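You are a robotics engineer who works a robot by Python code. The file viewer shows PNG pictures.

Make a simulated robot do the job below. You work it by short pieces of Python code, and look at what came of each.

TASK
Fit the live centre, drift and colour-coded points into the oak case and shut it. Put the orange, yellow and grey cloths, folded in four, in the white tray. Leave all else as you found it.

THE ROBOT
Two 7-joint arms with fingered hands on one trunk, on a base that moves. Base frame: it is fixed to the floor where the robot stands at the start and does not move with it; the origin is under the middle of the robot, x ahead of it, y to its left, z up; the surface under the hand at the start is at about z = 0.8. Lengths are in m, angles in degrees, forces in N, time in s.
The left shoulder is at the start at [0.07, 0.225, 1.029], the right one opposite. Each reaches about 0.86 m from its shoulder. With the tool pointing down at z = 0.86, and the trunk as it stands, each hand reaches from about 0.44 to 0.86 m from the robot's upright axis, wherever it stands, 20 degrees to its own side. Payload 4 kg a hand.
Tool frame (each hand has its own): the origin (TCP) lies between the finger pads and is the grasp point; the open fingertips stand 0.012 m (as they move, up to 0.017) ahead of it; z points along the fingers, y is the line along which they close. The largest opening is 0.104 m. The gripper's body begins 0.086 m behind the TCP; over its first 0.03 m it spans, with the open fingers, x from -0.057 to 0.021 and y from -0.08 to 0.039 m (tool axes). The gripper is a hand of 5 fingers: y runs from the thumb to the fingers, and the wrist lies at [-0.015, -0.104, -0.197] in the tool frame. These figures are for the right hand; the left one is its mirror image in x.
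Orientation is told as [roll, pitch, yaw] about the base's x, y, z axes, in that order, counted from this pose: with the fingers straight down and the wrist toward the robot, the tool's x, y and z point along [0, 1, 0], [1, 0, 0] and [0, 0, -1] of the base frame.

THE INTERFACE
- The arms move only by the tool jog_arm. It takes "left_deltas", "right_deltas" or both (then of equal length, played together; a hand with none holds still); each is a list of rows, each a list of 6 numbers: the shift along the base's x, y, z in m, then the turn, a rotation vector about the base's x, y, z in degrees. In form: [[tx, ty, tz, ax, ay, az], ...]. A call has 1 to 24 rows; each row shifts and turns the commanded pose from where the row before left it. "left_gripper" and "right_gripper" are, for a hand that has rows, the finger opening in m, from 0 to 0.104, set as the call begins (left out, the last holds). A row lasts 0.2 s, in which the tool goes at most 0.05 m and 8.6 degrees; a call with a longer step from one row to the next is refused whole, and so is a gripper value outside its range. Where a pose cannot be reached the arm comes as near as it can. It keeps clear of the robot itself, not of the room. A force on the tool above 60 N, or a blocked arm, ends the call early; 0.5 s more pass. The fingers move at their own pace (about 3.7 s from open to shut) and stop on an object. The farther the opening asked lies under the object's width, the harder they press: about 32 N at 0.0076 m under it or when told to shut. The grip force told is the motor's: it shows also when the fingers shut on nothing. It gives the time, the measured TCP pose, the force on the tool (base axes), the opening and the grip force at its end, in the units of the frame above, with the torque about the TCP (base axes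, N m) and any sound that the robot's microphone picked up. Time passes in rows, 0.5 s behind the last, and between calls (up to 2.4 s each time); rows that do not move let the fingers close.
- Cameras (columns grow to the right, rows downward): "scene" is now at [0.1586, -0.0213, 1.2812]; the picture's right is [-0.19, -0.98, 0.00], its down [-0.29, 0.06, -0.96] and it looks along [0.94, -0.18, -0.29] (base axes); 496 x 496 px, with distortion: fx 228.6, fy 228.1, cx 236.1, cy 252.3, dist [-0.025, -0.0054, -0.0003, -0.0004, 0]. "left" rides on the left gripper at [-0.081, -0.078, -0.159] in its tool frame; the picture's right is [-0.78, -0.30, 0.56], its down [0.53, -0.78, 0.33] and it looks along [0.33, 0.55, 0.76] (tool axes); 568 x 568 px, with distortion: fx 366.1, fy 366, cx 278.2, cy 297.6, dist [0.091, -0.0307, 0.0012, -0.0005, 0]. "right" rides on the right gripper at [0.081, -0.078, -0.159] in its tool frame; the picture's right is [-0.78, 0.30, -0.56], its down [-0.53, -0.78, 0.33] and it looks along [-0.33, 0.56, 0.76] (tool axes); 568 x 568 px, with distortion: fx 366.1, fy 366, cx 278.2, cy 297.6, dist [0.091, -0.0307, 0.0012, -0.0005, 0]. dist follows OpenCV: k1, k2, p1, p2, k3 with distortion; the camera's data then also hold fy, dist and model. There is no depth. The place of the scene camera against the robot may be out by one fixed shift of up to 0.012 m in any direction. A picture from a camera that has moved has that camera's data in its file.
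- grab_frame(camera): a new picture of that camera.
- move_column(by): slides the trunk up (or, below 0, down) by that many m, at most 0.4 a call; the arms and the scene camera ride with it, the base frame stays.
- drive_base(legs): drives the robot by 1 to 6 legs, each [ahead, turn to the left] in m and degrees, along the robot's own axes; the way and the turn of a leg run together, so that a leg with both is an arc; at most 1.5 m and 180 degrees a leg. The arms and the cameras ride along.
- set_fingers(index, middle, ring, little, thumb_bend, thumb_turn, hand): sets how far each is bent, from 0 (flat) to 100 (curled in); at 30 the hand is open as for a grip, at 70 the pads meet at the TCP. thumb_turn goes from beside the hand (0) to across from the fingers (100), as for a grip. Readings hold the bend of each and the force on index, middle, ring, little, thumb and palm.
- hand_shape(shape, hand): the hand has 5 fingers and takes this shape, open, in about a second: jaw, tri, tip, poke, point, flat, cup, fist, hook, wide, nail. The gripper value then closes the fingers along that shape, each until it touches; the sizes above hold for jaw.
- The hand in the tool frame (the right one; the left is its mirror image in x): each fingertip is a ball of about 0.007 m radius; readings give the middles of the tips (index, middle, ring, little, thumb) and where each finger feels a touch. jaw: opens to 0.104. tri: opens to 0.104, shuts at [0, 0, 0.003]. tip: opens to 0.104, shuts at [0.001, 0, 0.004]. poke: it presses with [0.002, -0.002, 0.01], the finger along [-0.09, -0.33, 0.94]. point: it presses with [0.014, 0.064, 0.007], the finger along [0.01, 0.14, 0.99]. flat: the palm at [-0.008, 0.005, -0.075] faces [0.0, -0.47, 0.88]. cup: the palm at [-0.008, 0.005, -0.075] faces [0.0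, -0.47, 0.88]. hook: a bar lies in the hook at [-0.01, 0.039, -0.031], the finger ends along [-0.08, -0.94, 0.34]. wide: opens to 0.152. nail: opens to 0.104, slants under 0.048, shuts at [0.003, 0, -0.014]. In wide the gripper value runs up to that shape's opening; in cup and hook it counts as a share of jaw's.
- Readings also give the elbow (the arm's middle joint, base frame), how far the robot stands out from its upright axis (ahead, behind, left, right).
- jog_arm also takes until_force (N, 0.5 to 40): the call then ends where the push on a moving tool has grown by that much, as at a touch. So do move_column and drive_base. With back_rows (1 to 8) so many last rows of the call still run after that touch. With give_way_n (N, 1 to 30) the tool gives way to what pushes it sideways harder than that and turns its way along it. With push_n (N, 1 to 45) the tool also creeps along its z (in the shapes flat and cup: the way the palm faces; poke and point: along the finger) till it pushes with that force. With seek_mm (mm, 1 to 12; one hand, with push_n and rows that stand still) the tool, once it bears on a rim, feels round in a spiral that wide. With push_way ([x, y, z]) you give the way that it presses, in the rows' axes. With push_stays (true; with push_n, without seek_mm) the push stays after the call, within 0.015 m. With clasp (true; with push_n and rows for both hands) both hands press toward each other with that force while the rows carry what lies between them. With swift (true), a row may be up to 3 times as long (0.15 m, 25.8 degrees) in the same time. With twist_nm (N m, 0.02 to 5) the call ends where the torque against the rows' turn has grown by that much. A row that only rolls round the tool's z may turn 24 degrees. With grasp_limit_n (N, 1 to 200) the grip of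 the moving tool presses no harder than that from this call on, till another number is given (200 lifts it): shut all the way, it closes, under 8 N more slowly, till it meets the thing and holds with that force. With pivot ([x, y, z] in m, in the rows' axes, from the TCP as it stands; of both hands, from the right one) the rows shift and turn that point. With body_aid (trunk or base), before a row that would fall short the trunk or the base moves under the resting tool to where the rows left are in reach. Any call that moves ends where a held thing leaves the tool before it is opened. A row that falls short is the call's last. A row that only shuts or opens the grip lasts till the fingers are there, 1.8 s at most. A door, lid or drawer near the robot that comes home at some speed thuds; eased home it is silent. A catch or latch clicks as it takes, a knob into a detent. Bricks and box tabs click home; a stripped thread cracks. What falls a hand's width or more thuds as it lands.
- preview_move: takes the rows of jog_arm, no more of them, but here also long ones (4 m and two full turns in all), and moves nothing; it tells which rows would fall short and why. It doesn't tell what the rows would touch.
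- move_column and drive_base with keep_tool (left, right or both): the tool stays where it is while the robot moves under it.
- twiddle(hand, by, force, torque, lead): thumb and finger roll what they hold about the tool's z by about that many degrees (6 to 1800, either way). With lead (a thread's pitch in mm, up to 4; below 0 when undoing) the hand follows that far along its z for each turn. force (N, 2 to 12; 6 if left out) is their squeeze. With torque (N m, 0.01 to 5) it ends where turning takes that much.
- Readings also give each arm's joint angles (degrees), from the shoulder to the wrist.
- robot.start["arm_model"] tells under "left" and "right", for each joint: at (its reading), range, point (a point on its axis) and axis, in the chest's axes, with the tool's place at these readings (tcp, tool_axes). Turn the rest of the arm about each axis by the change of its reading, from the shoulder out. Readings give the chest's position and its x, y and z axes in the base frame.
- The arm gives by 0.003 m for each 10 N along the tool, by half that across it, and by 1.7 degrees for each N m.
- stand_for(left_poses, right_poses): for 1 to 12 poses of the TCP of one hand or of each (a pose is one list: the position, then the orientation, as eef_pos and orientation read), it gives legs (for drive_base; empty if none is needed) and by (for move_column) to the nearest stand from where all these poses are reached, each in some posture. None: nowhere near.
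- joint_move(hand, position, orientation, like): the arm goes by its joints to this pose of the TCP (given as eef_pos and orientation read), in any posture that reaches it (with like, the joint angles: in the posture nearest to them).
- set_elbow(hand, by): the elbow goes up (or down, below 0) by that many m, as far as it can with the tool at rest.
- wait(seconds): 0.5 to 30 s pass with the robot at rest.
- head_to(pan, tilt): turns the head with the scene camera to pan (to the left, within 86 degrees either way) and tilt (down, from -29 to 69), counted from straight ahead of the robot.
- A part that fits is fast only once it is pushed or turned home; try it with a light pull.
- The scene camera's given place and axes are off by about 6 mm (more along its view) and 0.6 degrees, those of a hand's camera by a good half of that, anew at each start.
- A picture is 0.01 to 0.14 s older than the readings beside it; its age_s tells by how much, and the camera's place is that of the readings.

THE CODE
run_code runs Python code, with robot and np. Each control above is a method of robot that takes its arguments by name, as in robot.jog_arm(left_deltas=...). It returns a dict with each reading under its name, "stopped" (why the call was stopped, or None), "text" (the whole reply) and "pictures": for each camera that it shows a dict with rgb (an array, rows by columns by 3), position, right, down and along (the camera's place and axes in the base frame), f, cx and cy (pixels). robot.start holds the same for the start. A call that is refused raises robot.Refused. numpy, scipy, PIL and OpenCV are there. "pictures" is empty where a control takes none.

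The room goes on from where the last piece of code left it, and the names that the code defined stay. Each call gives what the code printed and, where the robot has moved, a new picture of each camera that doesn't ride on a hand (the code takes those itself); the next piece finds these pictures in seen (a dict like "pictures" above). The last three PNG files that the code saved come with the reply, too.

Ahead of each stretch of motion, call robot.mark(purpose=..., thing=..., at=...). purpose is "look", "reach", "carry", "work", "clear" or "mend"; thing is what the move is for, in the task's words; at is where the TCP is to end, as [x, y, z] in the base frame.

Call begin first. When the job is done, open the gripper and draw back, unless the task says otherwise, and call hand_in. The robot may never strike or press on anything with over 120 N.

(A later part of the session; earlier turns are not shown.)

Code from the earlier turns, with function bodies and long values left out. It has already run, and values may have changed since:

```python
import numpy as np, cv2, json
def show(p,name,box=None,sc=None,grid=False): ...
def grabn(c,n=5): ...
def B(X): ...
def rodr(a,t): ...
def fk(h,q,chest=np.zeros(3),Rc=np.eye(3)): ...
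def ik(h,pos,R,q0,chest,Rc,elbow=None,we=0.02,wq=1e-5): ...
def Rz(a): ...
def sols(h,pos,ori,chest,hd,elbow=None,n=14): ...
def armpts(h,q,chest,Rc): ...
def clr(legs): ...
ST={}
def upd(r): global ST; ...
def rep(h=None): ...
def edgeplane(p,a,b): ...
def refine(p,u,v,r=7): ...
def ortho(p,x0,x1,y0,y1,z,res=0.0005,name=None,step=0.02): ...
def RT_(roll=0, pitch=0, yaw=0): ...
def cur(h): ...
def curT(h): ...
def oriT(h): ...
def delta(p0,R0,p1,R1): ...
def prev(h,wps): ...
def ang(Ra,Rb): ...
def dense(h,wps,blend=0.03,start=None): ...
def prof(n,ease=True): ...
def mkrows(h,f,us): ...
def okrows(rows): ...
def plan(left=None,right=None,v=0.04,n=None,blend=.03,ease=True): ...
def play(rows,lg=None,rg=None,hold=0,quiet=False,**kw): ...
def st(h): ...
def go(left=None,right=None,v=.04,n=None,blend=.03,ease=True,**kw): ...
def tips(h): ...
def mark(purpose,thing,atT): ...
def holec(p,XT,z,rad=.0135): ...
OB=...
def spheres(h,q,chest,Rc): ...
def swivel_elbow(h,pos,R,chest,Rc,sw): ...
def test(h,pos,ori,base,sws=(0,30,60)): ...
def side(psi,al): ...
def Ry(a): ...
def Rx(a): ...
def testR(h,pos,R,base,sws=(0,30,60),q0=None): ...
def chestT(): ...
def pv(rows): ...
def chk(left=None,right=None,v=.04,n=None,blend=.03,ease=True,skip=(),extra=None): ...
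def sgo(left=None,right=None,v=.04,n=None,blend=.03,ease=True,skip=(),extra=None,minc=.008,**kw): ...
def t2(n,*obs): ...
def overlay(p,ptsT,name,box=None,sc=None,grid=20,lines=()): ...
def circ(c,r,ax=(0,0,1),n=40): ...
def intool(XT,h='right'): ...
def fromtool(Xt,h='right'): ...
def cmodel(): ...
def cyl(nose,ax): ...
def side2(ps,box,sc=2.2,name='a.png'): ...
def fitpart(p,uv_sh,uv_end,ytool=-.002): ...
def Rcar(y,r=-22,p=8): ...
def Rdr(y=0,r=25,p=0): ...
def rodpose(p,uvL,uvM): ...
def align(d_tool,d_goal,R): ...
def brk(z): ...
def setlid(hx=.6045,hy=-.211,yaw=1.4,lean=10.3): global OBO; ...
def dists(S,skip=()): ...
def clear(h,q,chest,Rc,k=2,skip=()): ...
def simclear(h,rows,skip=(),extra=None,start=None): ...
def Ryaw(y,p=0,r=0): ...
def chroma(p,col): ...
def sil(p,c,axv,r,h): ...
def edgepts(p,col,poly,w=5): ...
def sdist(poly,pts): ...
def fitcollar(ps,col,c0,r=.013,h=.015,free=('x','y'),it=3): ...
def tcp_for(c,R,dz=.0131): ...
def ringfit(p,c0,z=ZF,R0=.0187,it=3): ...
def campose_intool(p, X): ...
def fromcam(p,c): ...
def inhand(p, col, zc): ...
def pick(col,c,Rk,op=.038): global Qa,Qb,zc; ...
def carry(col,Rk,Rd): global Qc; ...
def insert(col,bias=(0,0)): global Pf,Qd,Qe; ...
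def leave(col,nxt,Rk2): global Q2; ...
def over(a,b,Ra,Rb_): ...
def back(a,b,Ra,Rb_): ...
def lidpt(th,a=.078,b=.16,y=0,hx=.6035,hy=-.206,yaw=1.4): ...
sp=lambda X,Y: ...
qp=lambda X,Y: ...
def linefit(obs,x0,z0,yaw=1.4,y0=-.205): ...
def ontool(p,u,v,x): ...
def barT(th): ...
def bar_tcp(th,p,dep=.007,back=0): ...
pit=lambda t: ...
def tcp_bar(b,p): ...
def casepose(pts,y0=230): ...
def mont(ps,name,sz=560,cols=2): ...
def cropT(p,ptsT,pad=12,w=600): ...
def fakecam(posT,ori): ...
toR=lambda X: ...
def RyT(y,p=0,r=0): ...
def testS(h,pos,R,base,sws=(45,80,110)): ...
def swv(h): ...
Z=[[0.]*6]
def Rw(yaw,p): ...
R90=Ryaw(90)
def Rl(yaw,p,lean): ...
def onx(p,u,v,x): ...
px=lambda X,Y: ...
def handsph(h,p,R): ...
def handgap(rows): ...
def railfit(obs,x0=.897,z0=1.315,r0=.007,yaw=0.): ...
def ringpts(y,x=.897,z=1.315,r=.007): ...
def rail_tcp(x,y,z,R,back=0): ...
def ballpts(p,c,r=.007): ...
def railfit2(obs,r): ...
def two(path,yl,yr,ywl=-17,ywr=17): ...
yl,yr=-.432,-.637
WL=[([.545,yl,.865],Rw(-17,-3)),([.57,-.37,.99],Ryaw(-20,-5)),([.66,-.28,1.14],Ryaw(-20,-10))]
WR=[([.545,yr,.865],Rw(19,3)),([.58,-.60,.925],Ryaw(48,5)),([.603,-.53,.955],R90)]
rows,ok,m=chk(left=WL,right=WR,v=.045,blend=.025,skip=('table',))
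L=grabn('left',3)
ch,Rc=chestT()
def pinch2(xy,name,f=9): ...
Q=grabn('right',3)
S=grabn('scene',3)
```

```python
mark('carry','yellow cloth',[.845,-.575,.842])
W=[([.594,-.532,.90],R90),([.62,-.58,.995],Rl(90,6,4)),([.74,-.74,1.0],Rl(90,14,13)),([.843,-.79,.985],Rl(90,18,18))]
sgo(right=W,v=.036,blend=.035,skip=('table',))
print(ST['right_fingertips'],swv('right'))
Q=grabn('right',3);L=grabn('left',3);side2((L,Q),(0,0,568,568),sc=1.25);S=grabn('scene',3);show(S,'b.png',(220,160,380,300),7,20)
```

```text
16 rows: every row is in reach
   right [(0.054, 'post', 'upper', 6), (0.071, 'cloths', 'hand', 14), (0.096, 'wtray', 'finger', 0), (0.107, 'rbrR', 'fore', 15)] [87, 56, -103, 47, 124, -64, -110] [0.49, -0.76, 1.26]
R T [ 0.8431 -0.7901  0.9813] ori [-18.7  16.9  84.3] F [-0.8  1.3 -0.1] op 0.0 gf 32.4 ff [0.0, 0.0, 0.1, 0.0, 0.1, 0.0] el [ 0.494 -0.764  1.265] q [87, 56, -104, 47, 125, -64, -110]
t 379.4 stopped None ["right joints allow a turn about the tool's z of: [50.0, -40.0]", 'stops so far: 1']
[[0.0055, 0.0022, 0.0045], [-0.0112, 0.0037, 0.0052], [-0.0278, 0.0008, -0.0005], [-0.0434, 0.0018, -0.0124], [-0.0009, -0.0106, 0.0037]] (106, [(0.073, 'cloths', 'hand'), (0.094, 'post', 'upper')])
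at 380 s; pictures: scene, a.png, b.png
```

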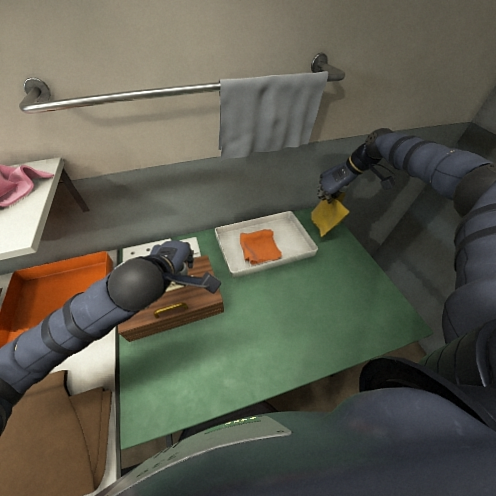

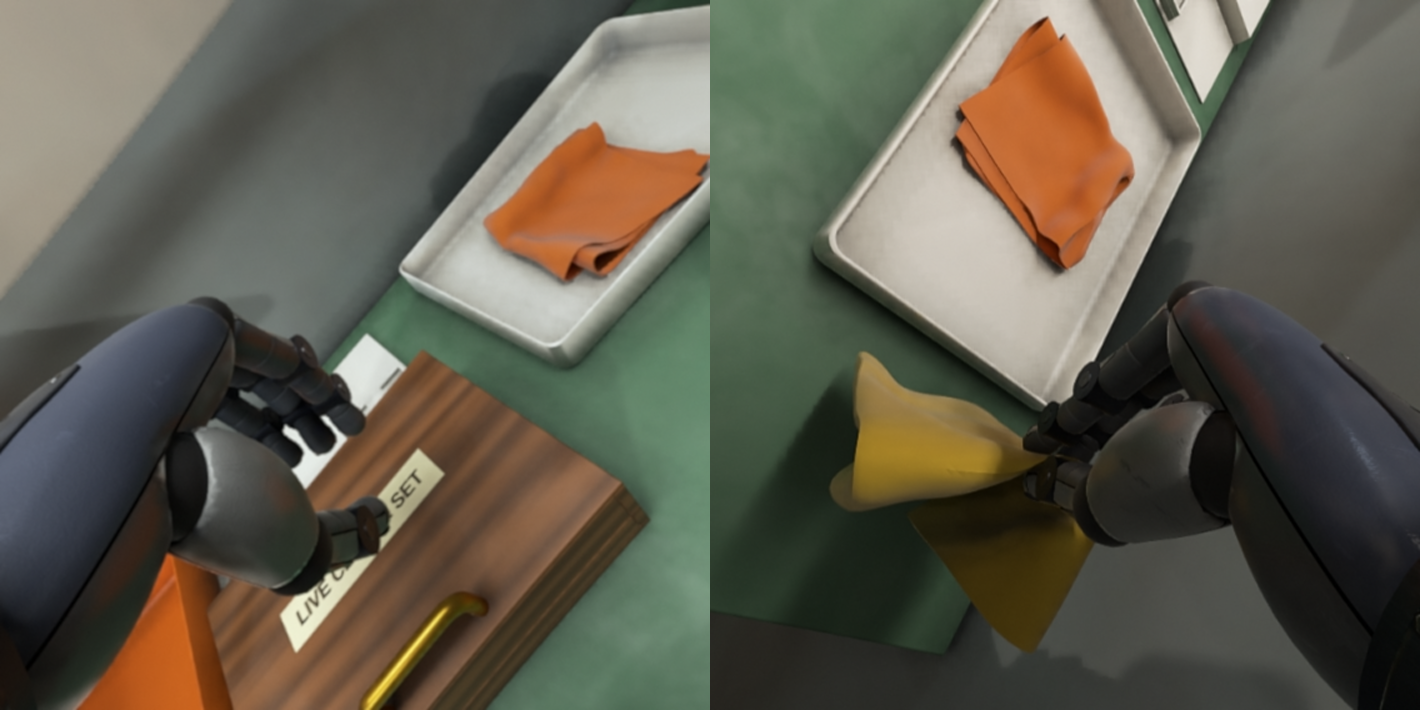

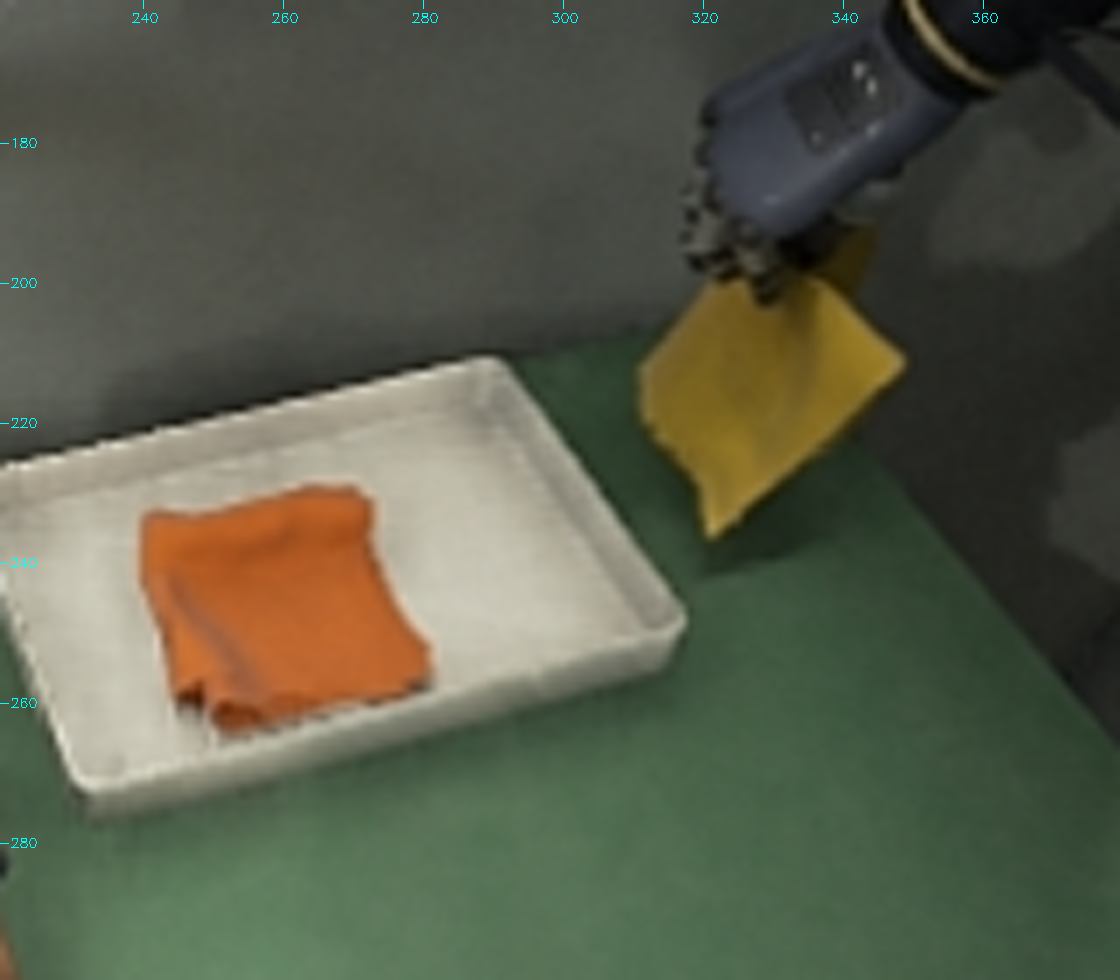

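```python
Q=grabn('right',10);show(Q,'a.png',(170,0,370,230),5)
for n,a,b in (('near low corner',(122,283),(321,236)),('near crease end',(115,402),(349,211)),):
    t2(n,(Q,*a),(S,*b))
```

```text
near low corner [ 0.8001 -0.7769  0.8381] [0.0019, 0.0019]
near crease end [ 0.7901 -0.8383  0.956 ] [0.0007, 0.0007]
at 381 s; pictures: a.png
```

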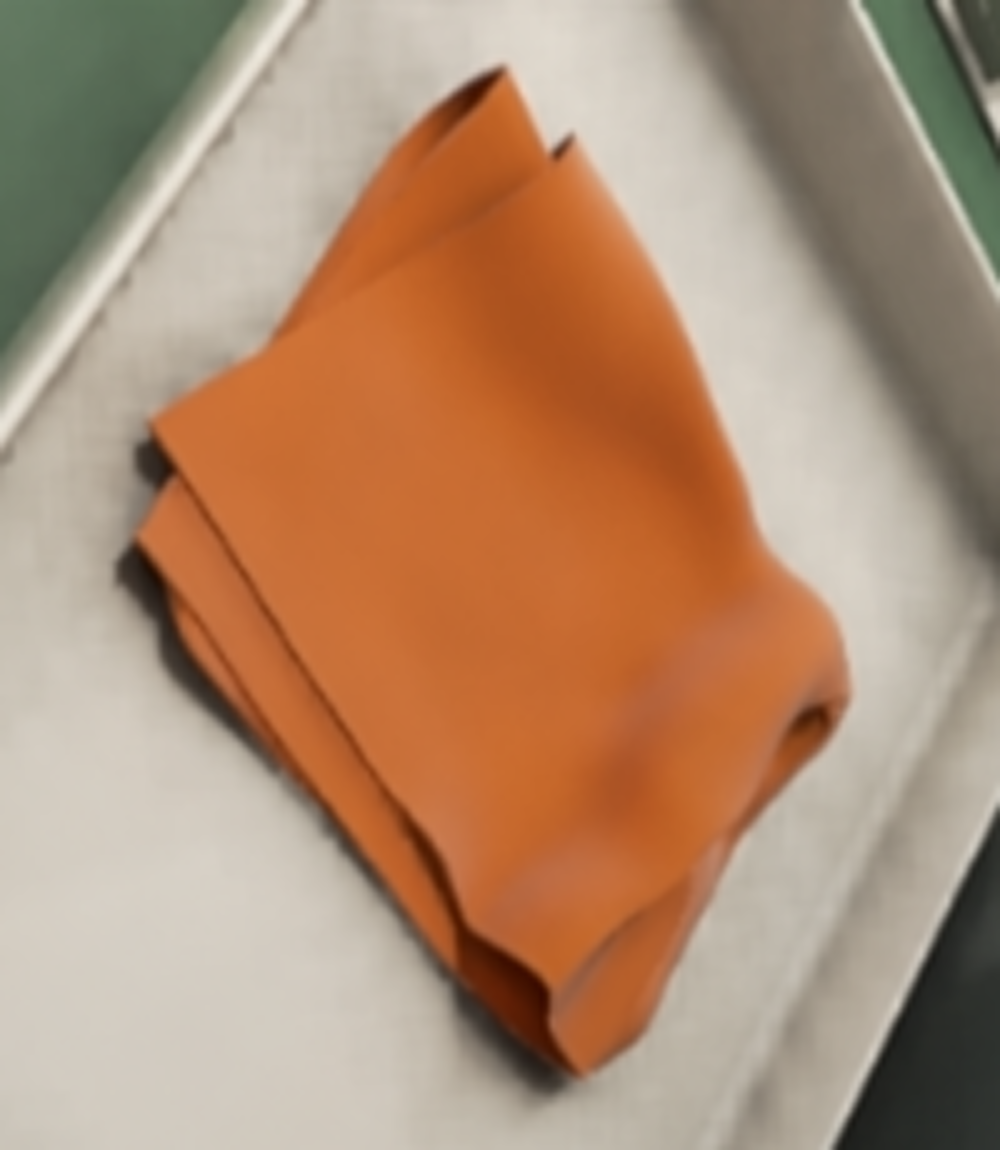

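```python
W=[([.846,-.765,.955],Rl(90,20,17)),([.847,-.705,.935],Rl(90,24,15)),([.848,-.645,.897],Rl(90,29,11)),([.848,-.60,.862],Rl(90,33,5)),([.848,-.570,.842],Rl(90,35,0))]
sgo(right=W,v=.026,blend=.025,skip=('table','wtray'))
Q=grabn('right',3);L=grabn('left',3);side2((L,Q),(0,0,568,568),sc=1.25);S=grabn('scene',3);ortho(S,.72,.98,-.78,-.38,.815,.0004,'b.png',.02)
```

```text
12 rows: every row is in reach
   right [(0.02, 'cloths', 'fore', 6), (0.095, 'post', 'upper', 0), (0.098, 'wall', 'hand', 11), (0.111, 'rbrR', 'fore', 0)] [78, 21, -118, 39, 111, -61, -74] [0.6, -0.6, 1.21]
R T [ 0.8478 -0.5704  0.8418] ori [-0.1 35.3 89.9] F [ 0.  1. -2.] op 0.0 gf 31.8 ff [0.0, 0.1, 0.1, 0.0, 0.1, 0.0] el [ 0.594 -0.605  1.208] q [78, 22, -118, 40, 110, -60, -74]
t 384.2 stopped None ["right joints allow a turn about the tool's z of: [30.0, -10.0]", 'stops so far: 1']
at 384 s; pictures: scene, a.png, b.png
```

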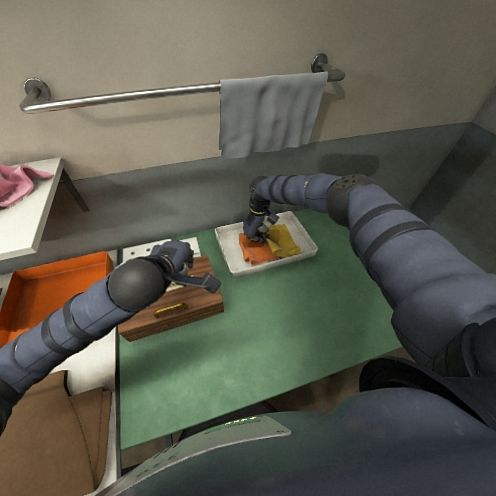

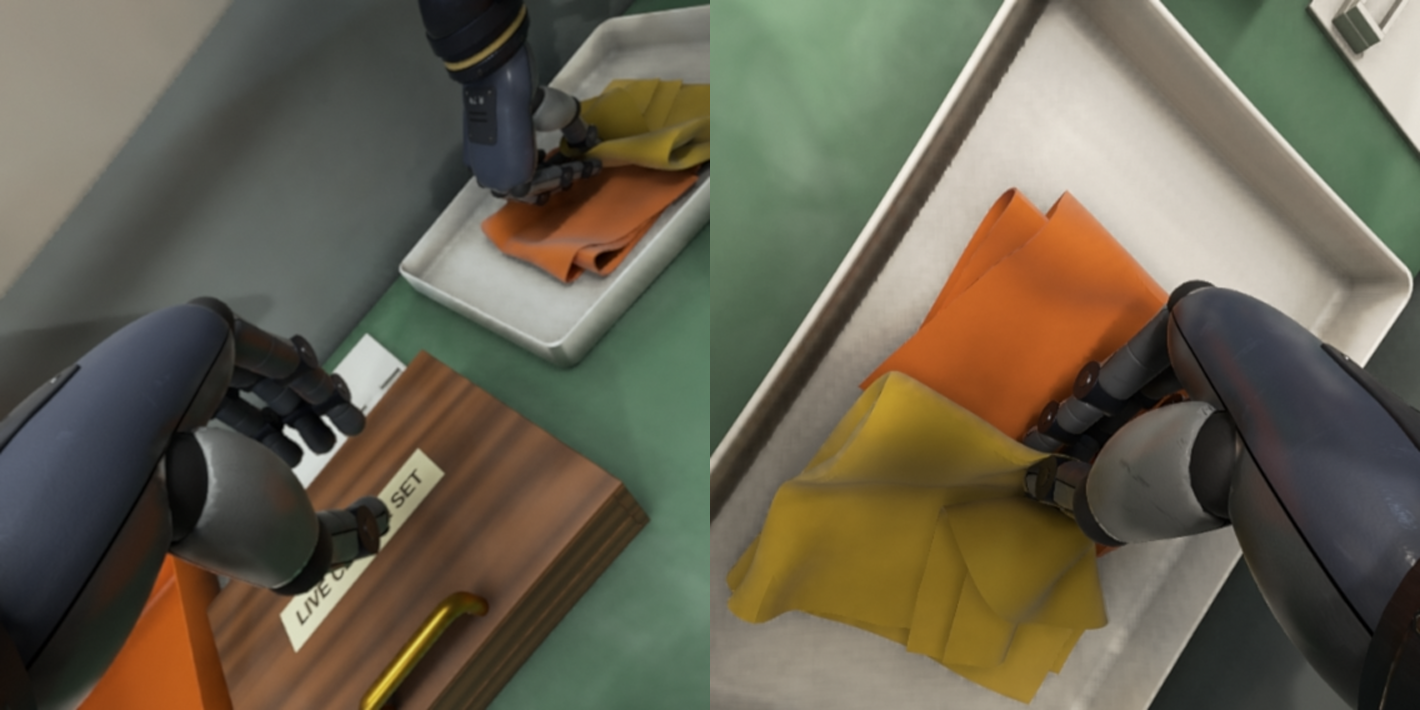

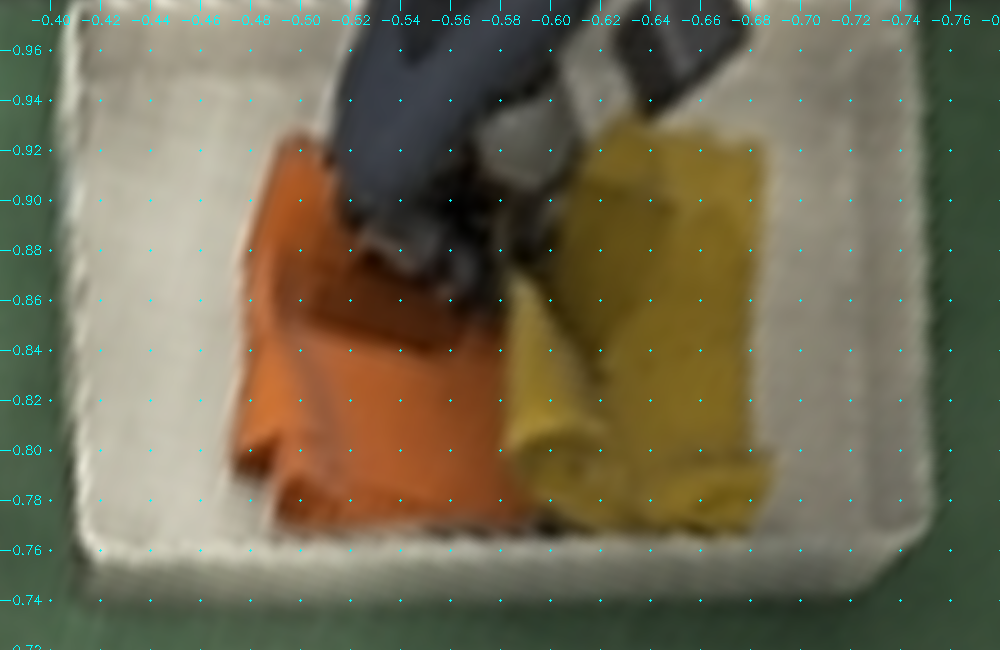

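```python
Q=grabn('right',8);Qb_=dict(Q);Qb_['rgb']=np.clip(Q['rgb'].astype(float)*1.6,0,255).astype(np.uint8)
show(Qb_,'a.png',(0,270,360,568),3);ortho(Qb_,.74,.96,-.74,-.52,.812,.00025,'b.png',.02)
L=grabn('left',6);show(L,'c.png',(400,30,568,170),6)
```

```text
at 384 s; pictures: a.png, b.png, c.png
```

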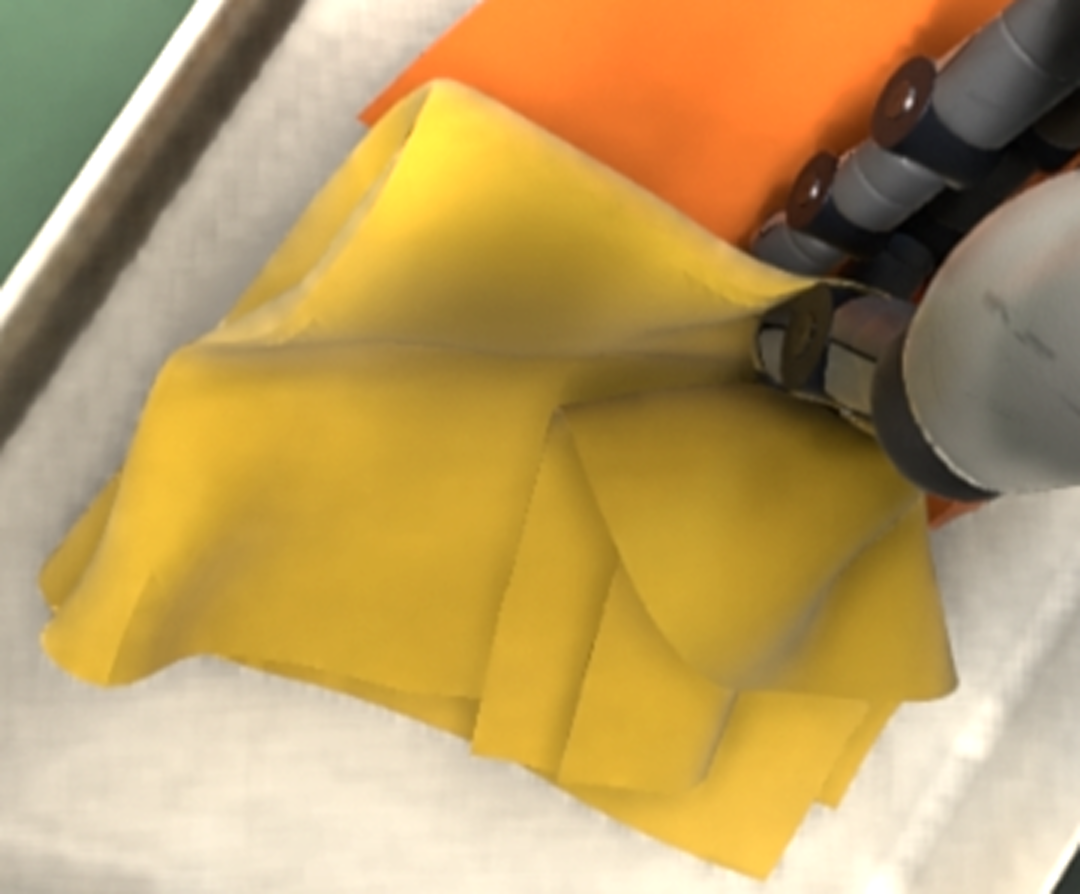

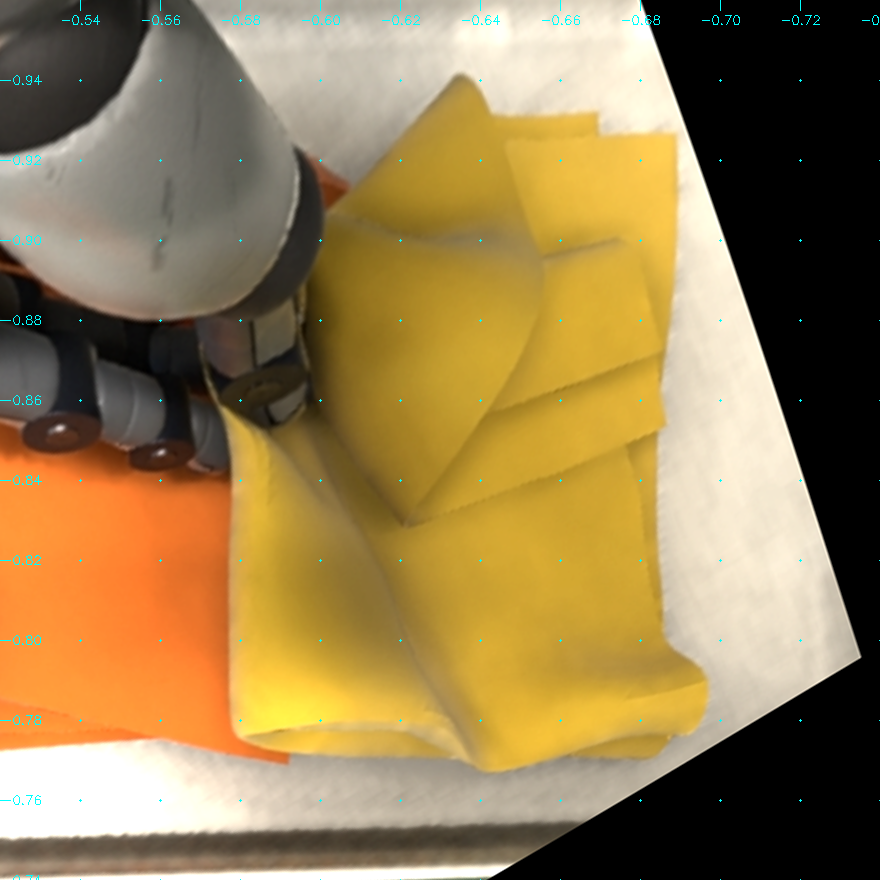

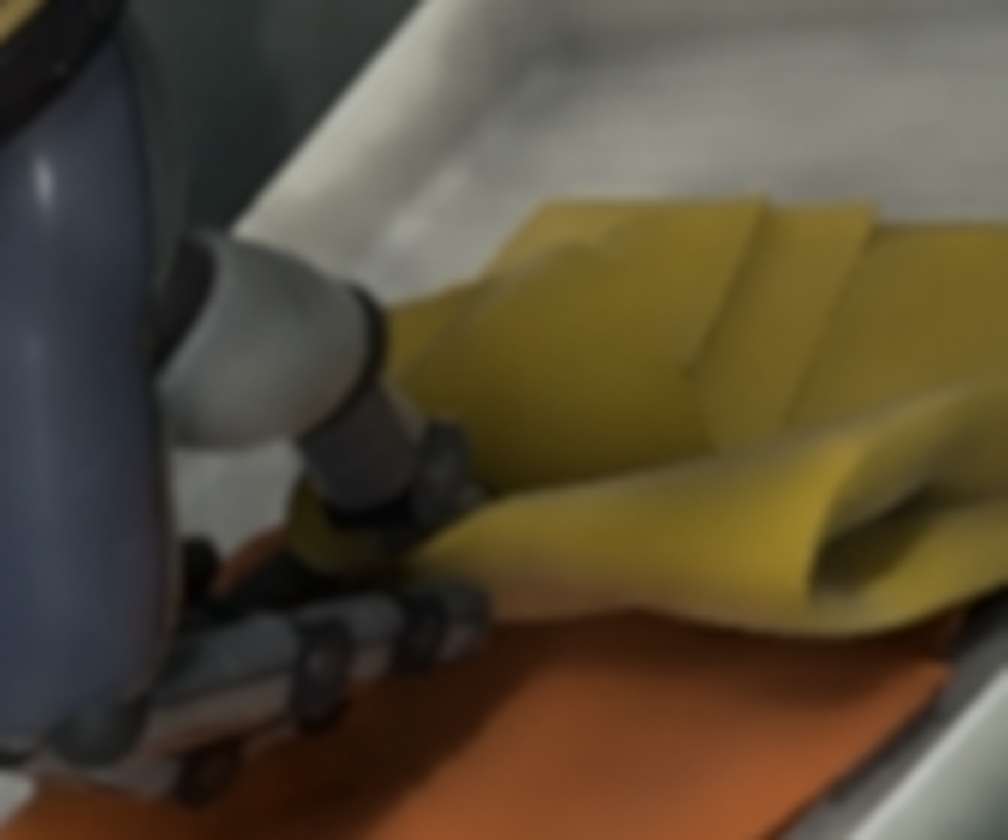

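```python
mark('clear','yellow cloth',[.83,-.56,.92])
play({'right':Z*5},rg=.03,quiet=True)
Qr=grabn('right',3)
sgo(right=[([.85,-.552,.86],Rl(90,30,0)),([.83,-.56,.92],Rl(90,20,12))],v=.025,blend=.02,skip=('table','wtray'))
Q=grabn('right',5);L=grabn('left',3);S=grabn('scene',3)
def br(p,k=1.5):
    q=dict(p);q['rgb']=np.clip(p['rgb'].astype(float)*k,0,255).astype(np.uint8);return q
side2((br(Qr),br(Q)),(0,220,380,568),sc=1.9,name='a.png');ortho(br(Q,1.3),.74,.96,-.74,-.46,.812,.0003,'b.png',.02)
```

```text
7 rows: every row is in reach
   right [(0.014, 'cloths', 'fore', 3), (0.098, 'wall', 'hand', 0), (0.104, 'post', 'upper', 6), (0.133, 'case', 'hand', 1)] [88, 43, -114, 73, 108, -47, -69] [0.54, -0.71, 1.27]
R T [ 0.8297 -0.5591  0.9205] ori [-12.6  19.1  85.9] F [-0.9  0.6 -0.8] op 0.0306 gf 0.0 ff [0.0, 0.0, 0.1, 0.1, 0.1, 0.0] el [ 0.543 -0.715  1.266] q [88, 44, -114, 73, 109, -47, -69]
t 388.1 stopped None ["right joints allow a turn about the tool's z of: [20.0, -120.0]", 'stops so far: 1']
at 388 s; pictures: scene, a.png, b.png
```

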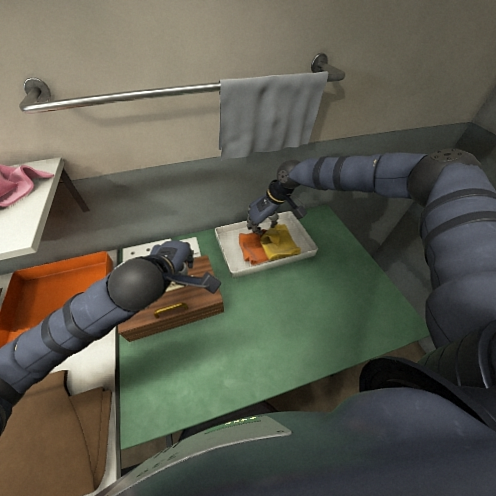

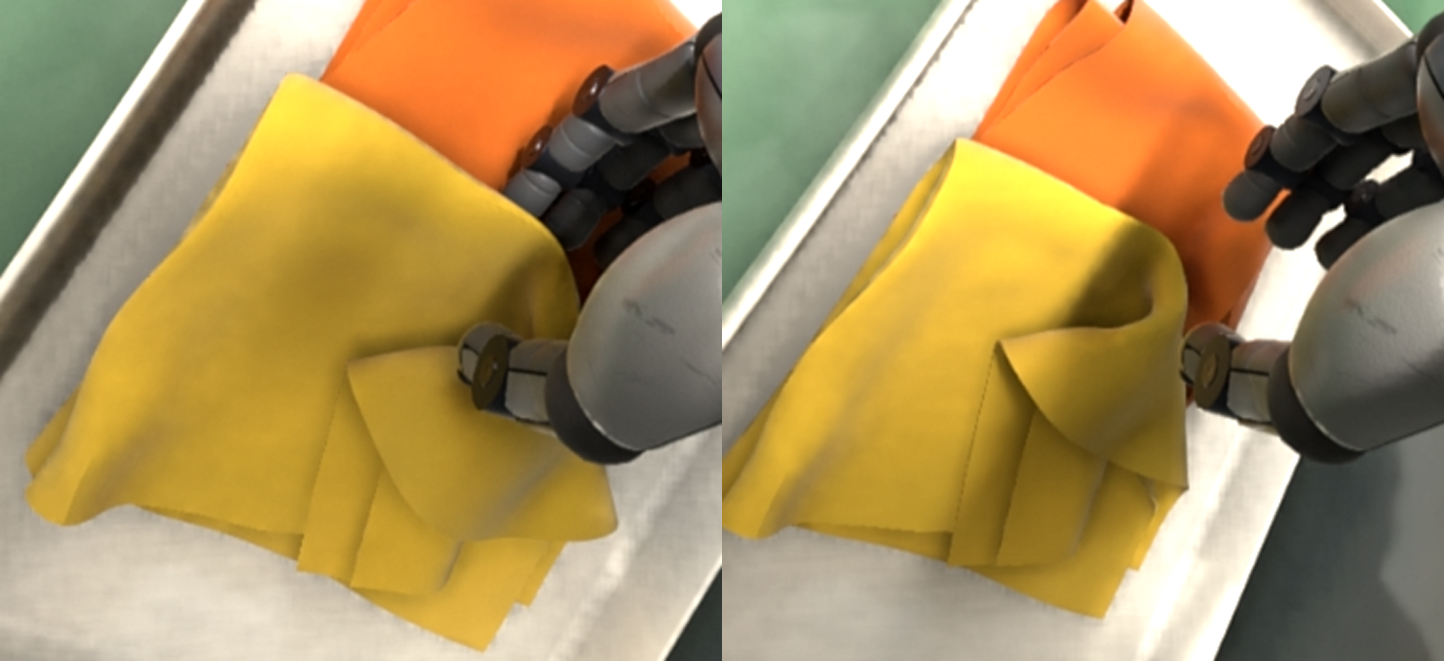

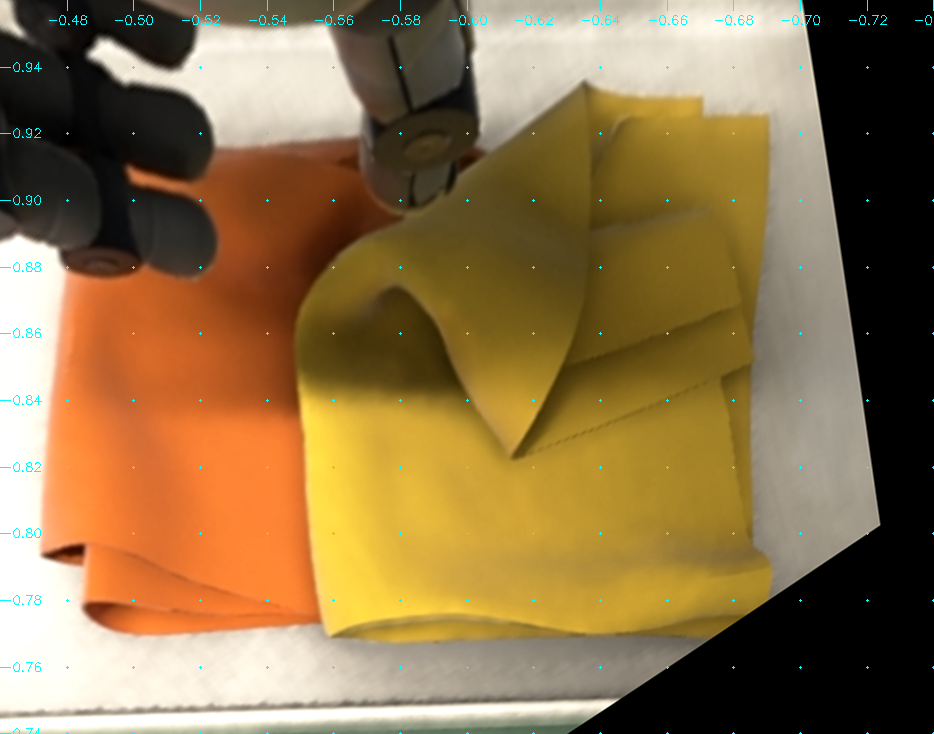

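```python
L=grabn('left',8);S=grabn('scene',8)
show(br(Q,1.3),'a.png',(0,280,280,568),4,20);show(br(L,1.5),'b.png',(430,40,568,170),8,10);show(br(S,1.3),'c.png',(230,210,320,275),12,10)
```

```text
at 388 s; pictures: a.png, b.png, c.png
```

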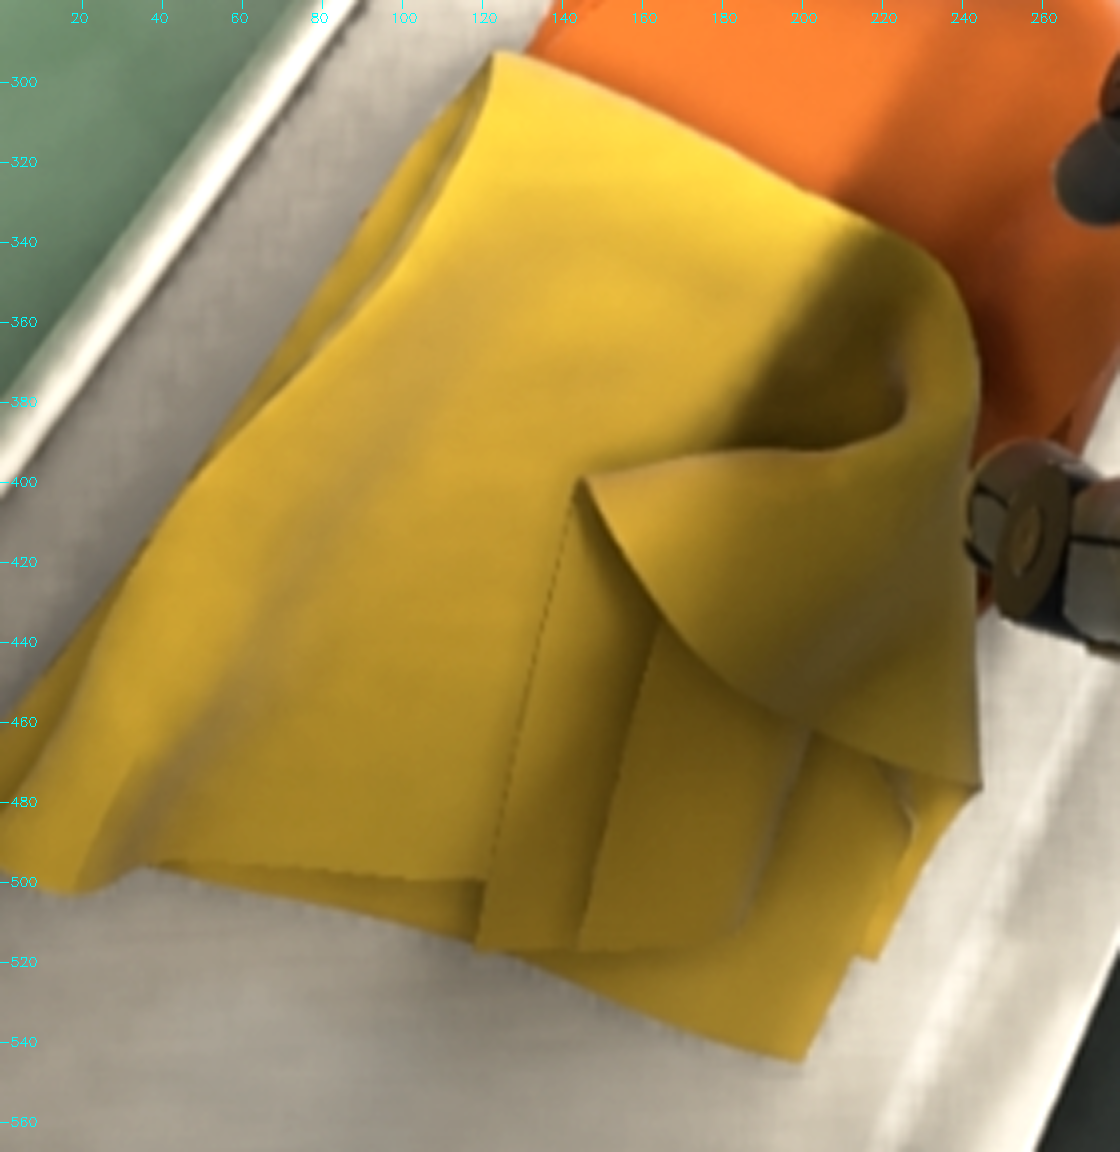

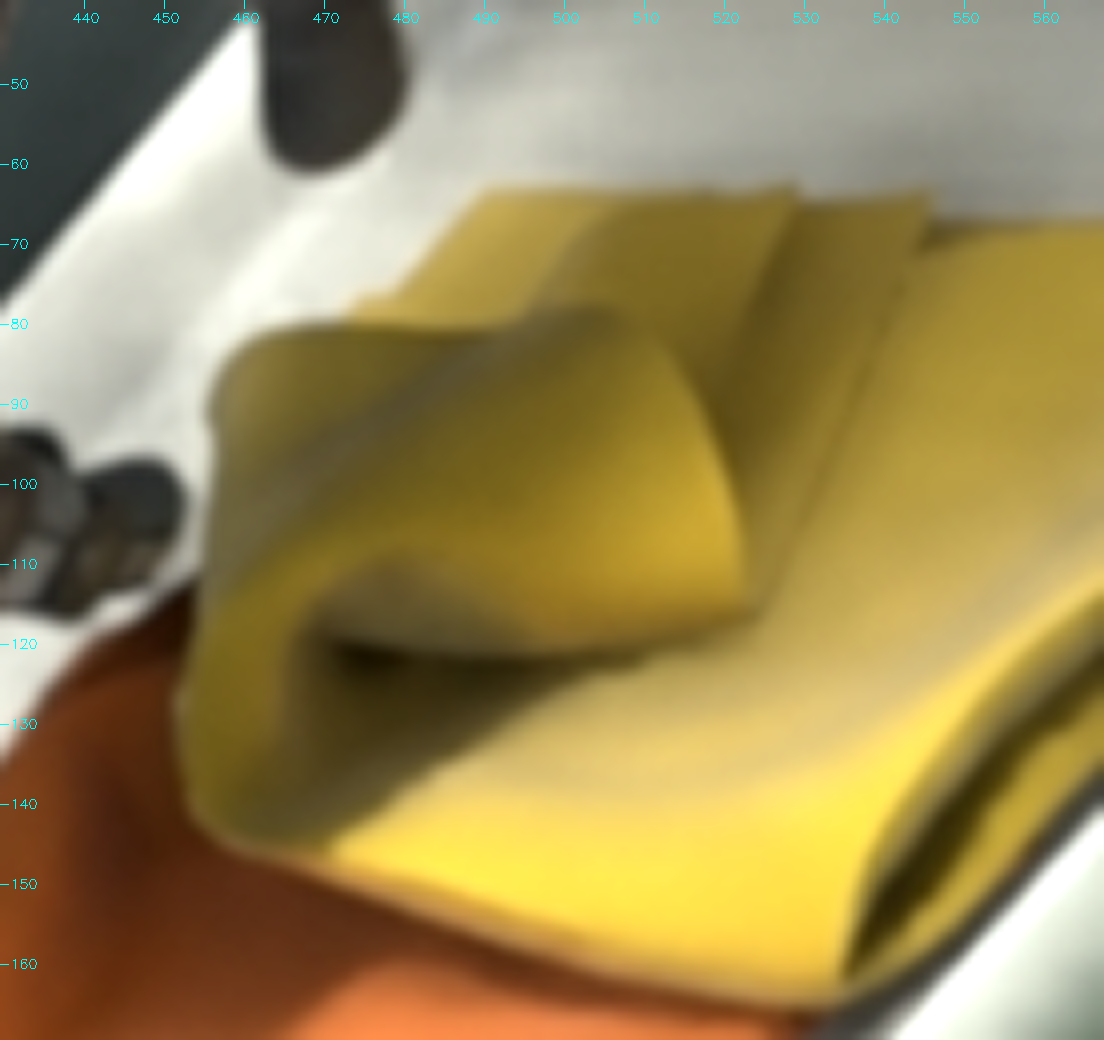

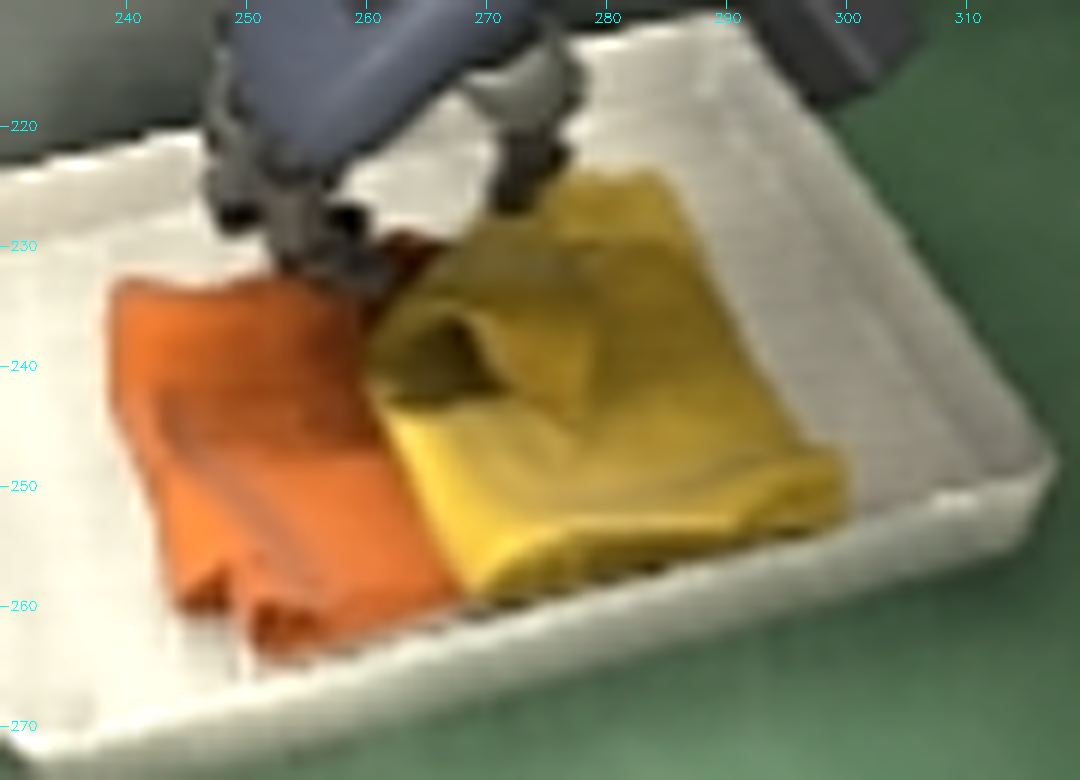

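```python
Lc=lambda u,v:(L,u+4.8,v-6.5)
for n,a,b in (('apex',(144.5,399),(523.5,116)),('strip corner',(119,517),(546,63.5)),('strip corner2',(144,517),(529,62.5)),('lower far corner',(200,545),(490,63)),('hinge R',(244,477),(459,84)),('arch',(196,458),(506,78.5)),('crease near',(123,292.5),(535,164)),('mouth',(225,382),(468,116))):
    t2(n,(Q,*a),Lc(*b))
```

```text
apex [ 0.8183 -0.6127  0.8203] [0.0007, 0.0007]
strip corner [ 0.8497 -0.6846  0.8158] [0.0007, 0.0007]
strip corner2 [ 0.862  -0.6777  0.8239] [0.0004, 0.0004]
lower far corner [ 0.9241 -0.69    0.8129] [0.0006, 0.0006]
hinge R [ 0.909  -0.6296  0.8415] [0.0009, 0.0009]
arch [ 0.8523 -0.6296  0.8506] [0.0061, 0.0061]
crease near [ 0.7661 -0.5601  0.8212] [0.0013, 0.0013]
mouth [ 0.8475 -0.5781  0.8532] [0.0007, 0.0007]
at 388 s; pictures: none, as the robot has not moved
```

```python
mark('mend','yellow cloth (turn the corner back)',[.84,-.606,.838])
upd(robot.hand_shape(shape='tip',hand='right'))
Rm=Rl(80,0,8)
sgo(right=[([.836,-.604,.885],Rm)],n=8,hold=2,rg=.044,skip=('wtray','table'))
Qa=grabn('right',3)
sgo(right=[([.839,-.606,.838],Rm)],n=4,skip=('wtray','table'))
Q=grabn('right',3);L=grabn('left',3);side2((br(Qa),br(Q)),(100,260,400,560),sc=2.4);show(br(L),'b.png',(400,20,568,170),6);print(tips('right')[[0,4]])
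```

```text
8 rows: every row is in reach
   right [(0.033, 'cloths', 'fore', 0), (0.101, 'post', 'upper', 7), (0.122, 'wall', 'hand', 7), (0.133, 'case', 'finger', 0)] [72, 46, -97, 53, 135, -55, -97] [0.52, -0.73, 1.2]
R T [ 0.8363 -0.6048  0.8855] ori [-8.  -1.  80.1] F [-0.7  1.1 -0.2] op 0.0425 gf 0.0 ff [0.0, 0.1, 0.0, 0.0, 0.1, 0.0] el [ 0.519 -0.728  1.202] q [71, 47, -96, 53, 134, -55, -96]
t 391.1 stopped None ["right joints allow a turn about the tool's z of: [40.0, -40.0]", 'stops so far: 1']
4 rows: every row is in reach
   right [(0.062, 'cloths', 'fore', 0), (0.101, 'post', 'upper', 0), (0.119, 'wall', 'hand', 3), (0.157, 'fence', 'upper', 0)] [65, 41, -93, 42, 137, -56, -104] [0.53, -0.7, 1.17]
R T [ 0.8388 -0.6058  0.8374] ori [-7.8 -1.6 80.1] F [-0.6  2.  -0.9] op 0.0425 gf 0.0 ff [0.1, 0.0, 0.1, 0.0, 0.1, 0.0] el [ 0.531 -0.701  1.172] q [66, 41, -94, 42, 138, -56, -105]
t 392.3 stopped None ["right joints allow a turn about the tool's z of: [60.0, -20.0]", 'stops so far: 1']
[[ 0.8442 -0.5776  0.8347]
 [ 0.834  -0.6345  0.8333]]
at 392 s; pictures: scene, a.png, b.png
```

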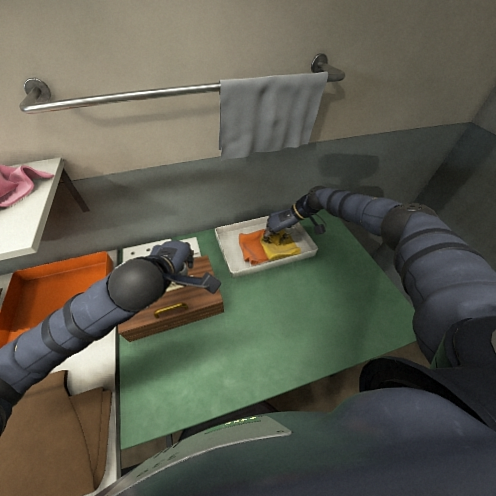

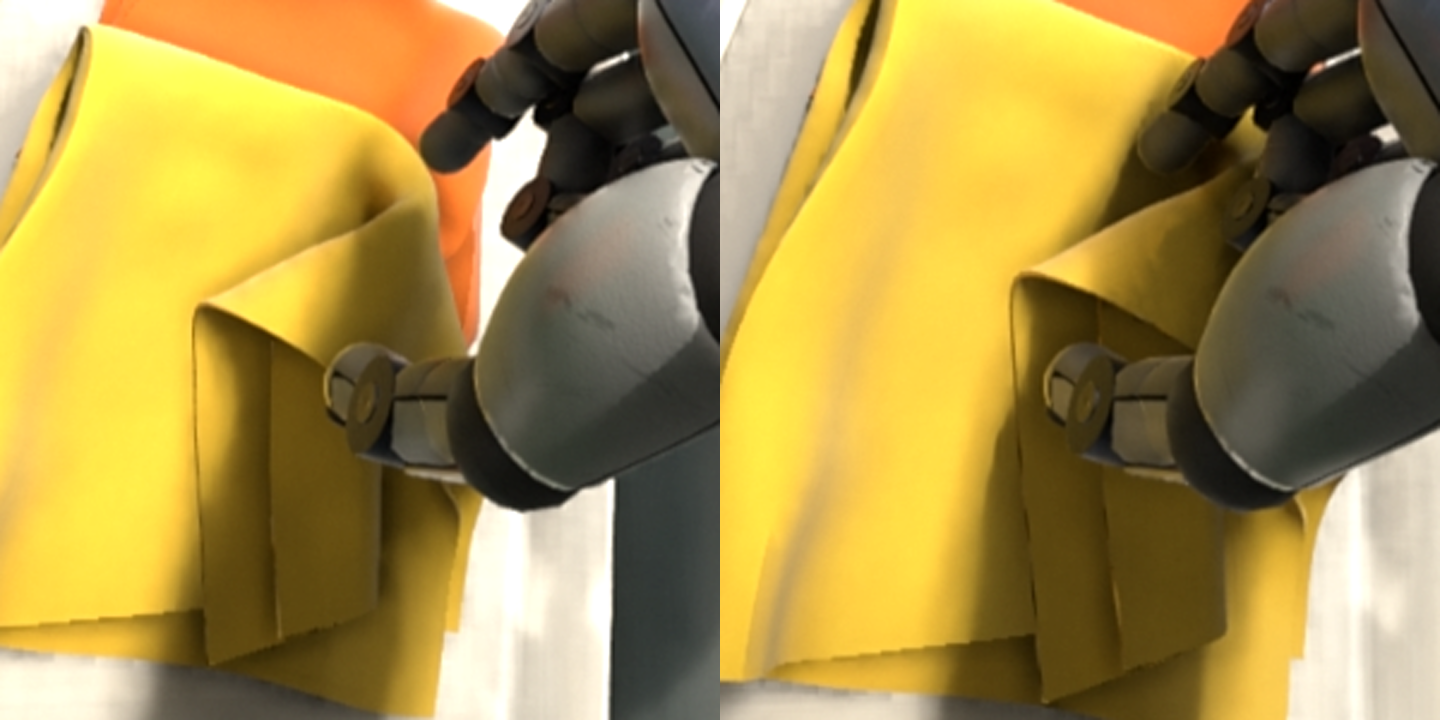

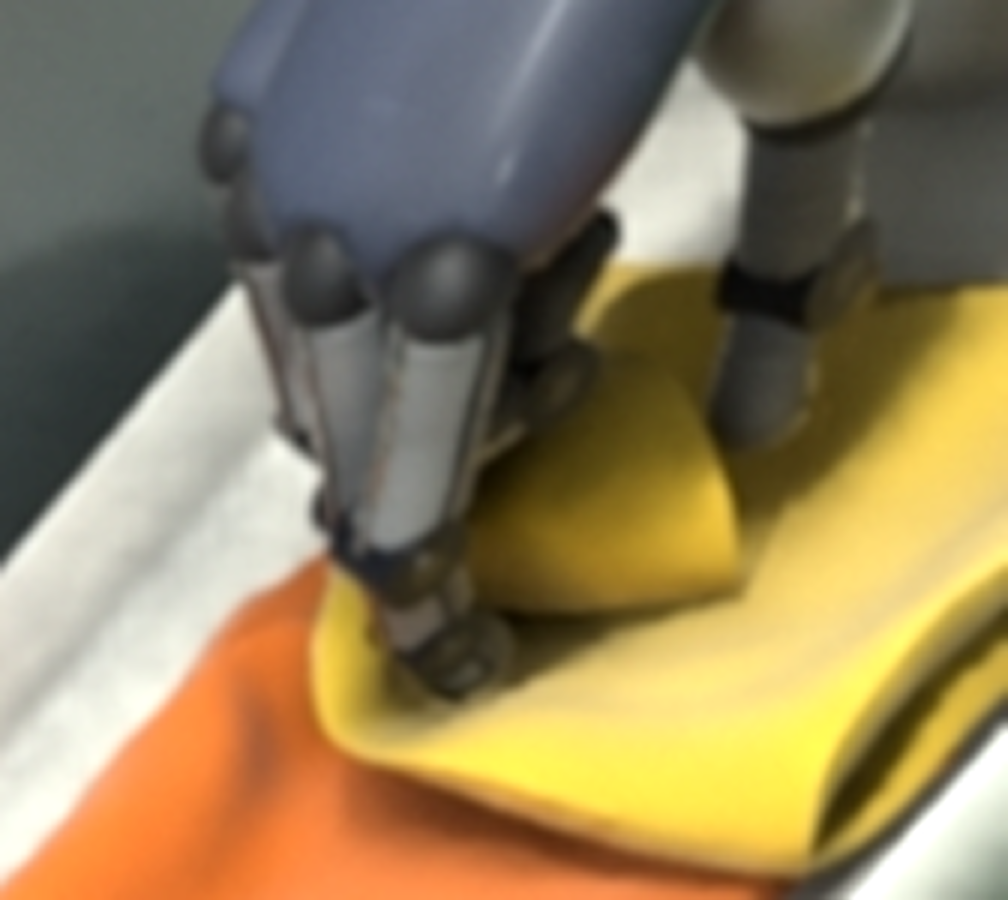

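```python
print(curT('right'),curT('left'))
print(tips('right'))
print(OB)
```

```text
[ 0.8388 -0.6058  0.8374] [ 0.6598 -0.2799  1.0145]
[[ 0.8442 -0.5776  0.8347]
 [ 0.8403 -0.6112  0.8849]
 [ 0.8537 -0.6168  0.8959]
 [ 0.8651 -0.6213  0.9032]
 [ 0.834  -0.6345  0.8333]]
{'shelf': ([0.672, -0.036, 1.145], [1.01, 0.8, 1.178]), 'bracket': ([0.85, -0.01, 1.04], [1.01, 0.03, 1.15]), 'rail': ([0.887, -0.77, 1.305], [0.907, -0.05, 1.328]), 'cloths': ([0.872, -0.7, 1.15], [0.925, -0.42, 1.31]), 'wall': ([1.003, -1, 0], [1.2, 1, 3]), 'post': ([0.15, -0.7, 0], [0.205, -0.655, 3]), 'fence': ([-1, -0.7, 0], [0.15, -0.68, 3]), 'bin': ([0.66, -0.035, 0.8], [0.92, 0.3, 0.885]), 'table': ([0.378, -0.93, 0.77], [1.0, -0.045, 0.801]), 'wtray': ([0.74, -0.735, 0.8], [0.96, -0.402, 0.847]), 'case': ([0.622, -0.358, 0.8], [0.808, -0.062, 0.882]), 'chandle': ([0.62, -0.255, 0.8], [0.645, -0.16, 0.915]), 'rbrL': ([0.887, -0.075, 1.3], [1.01, -0.045, 1.33]), 'rbrR': ([0.887, -0.785, 1.3], [1.01, -0.745, 1.33])}
at 392 s; pictures: none, as the robot has not moved
```

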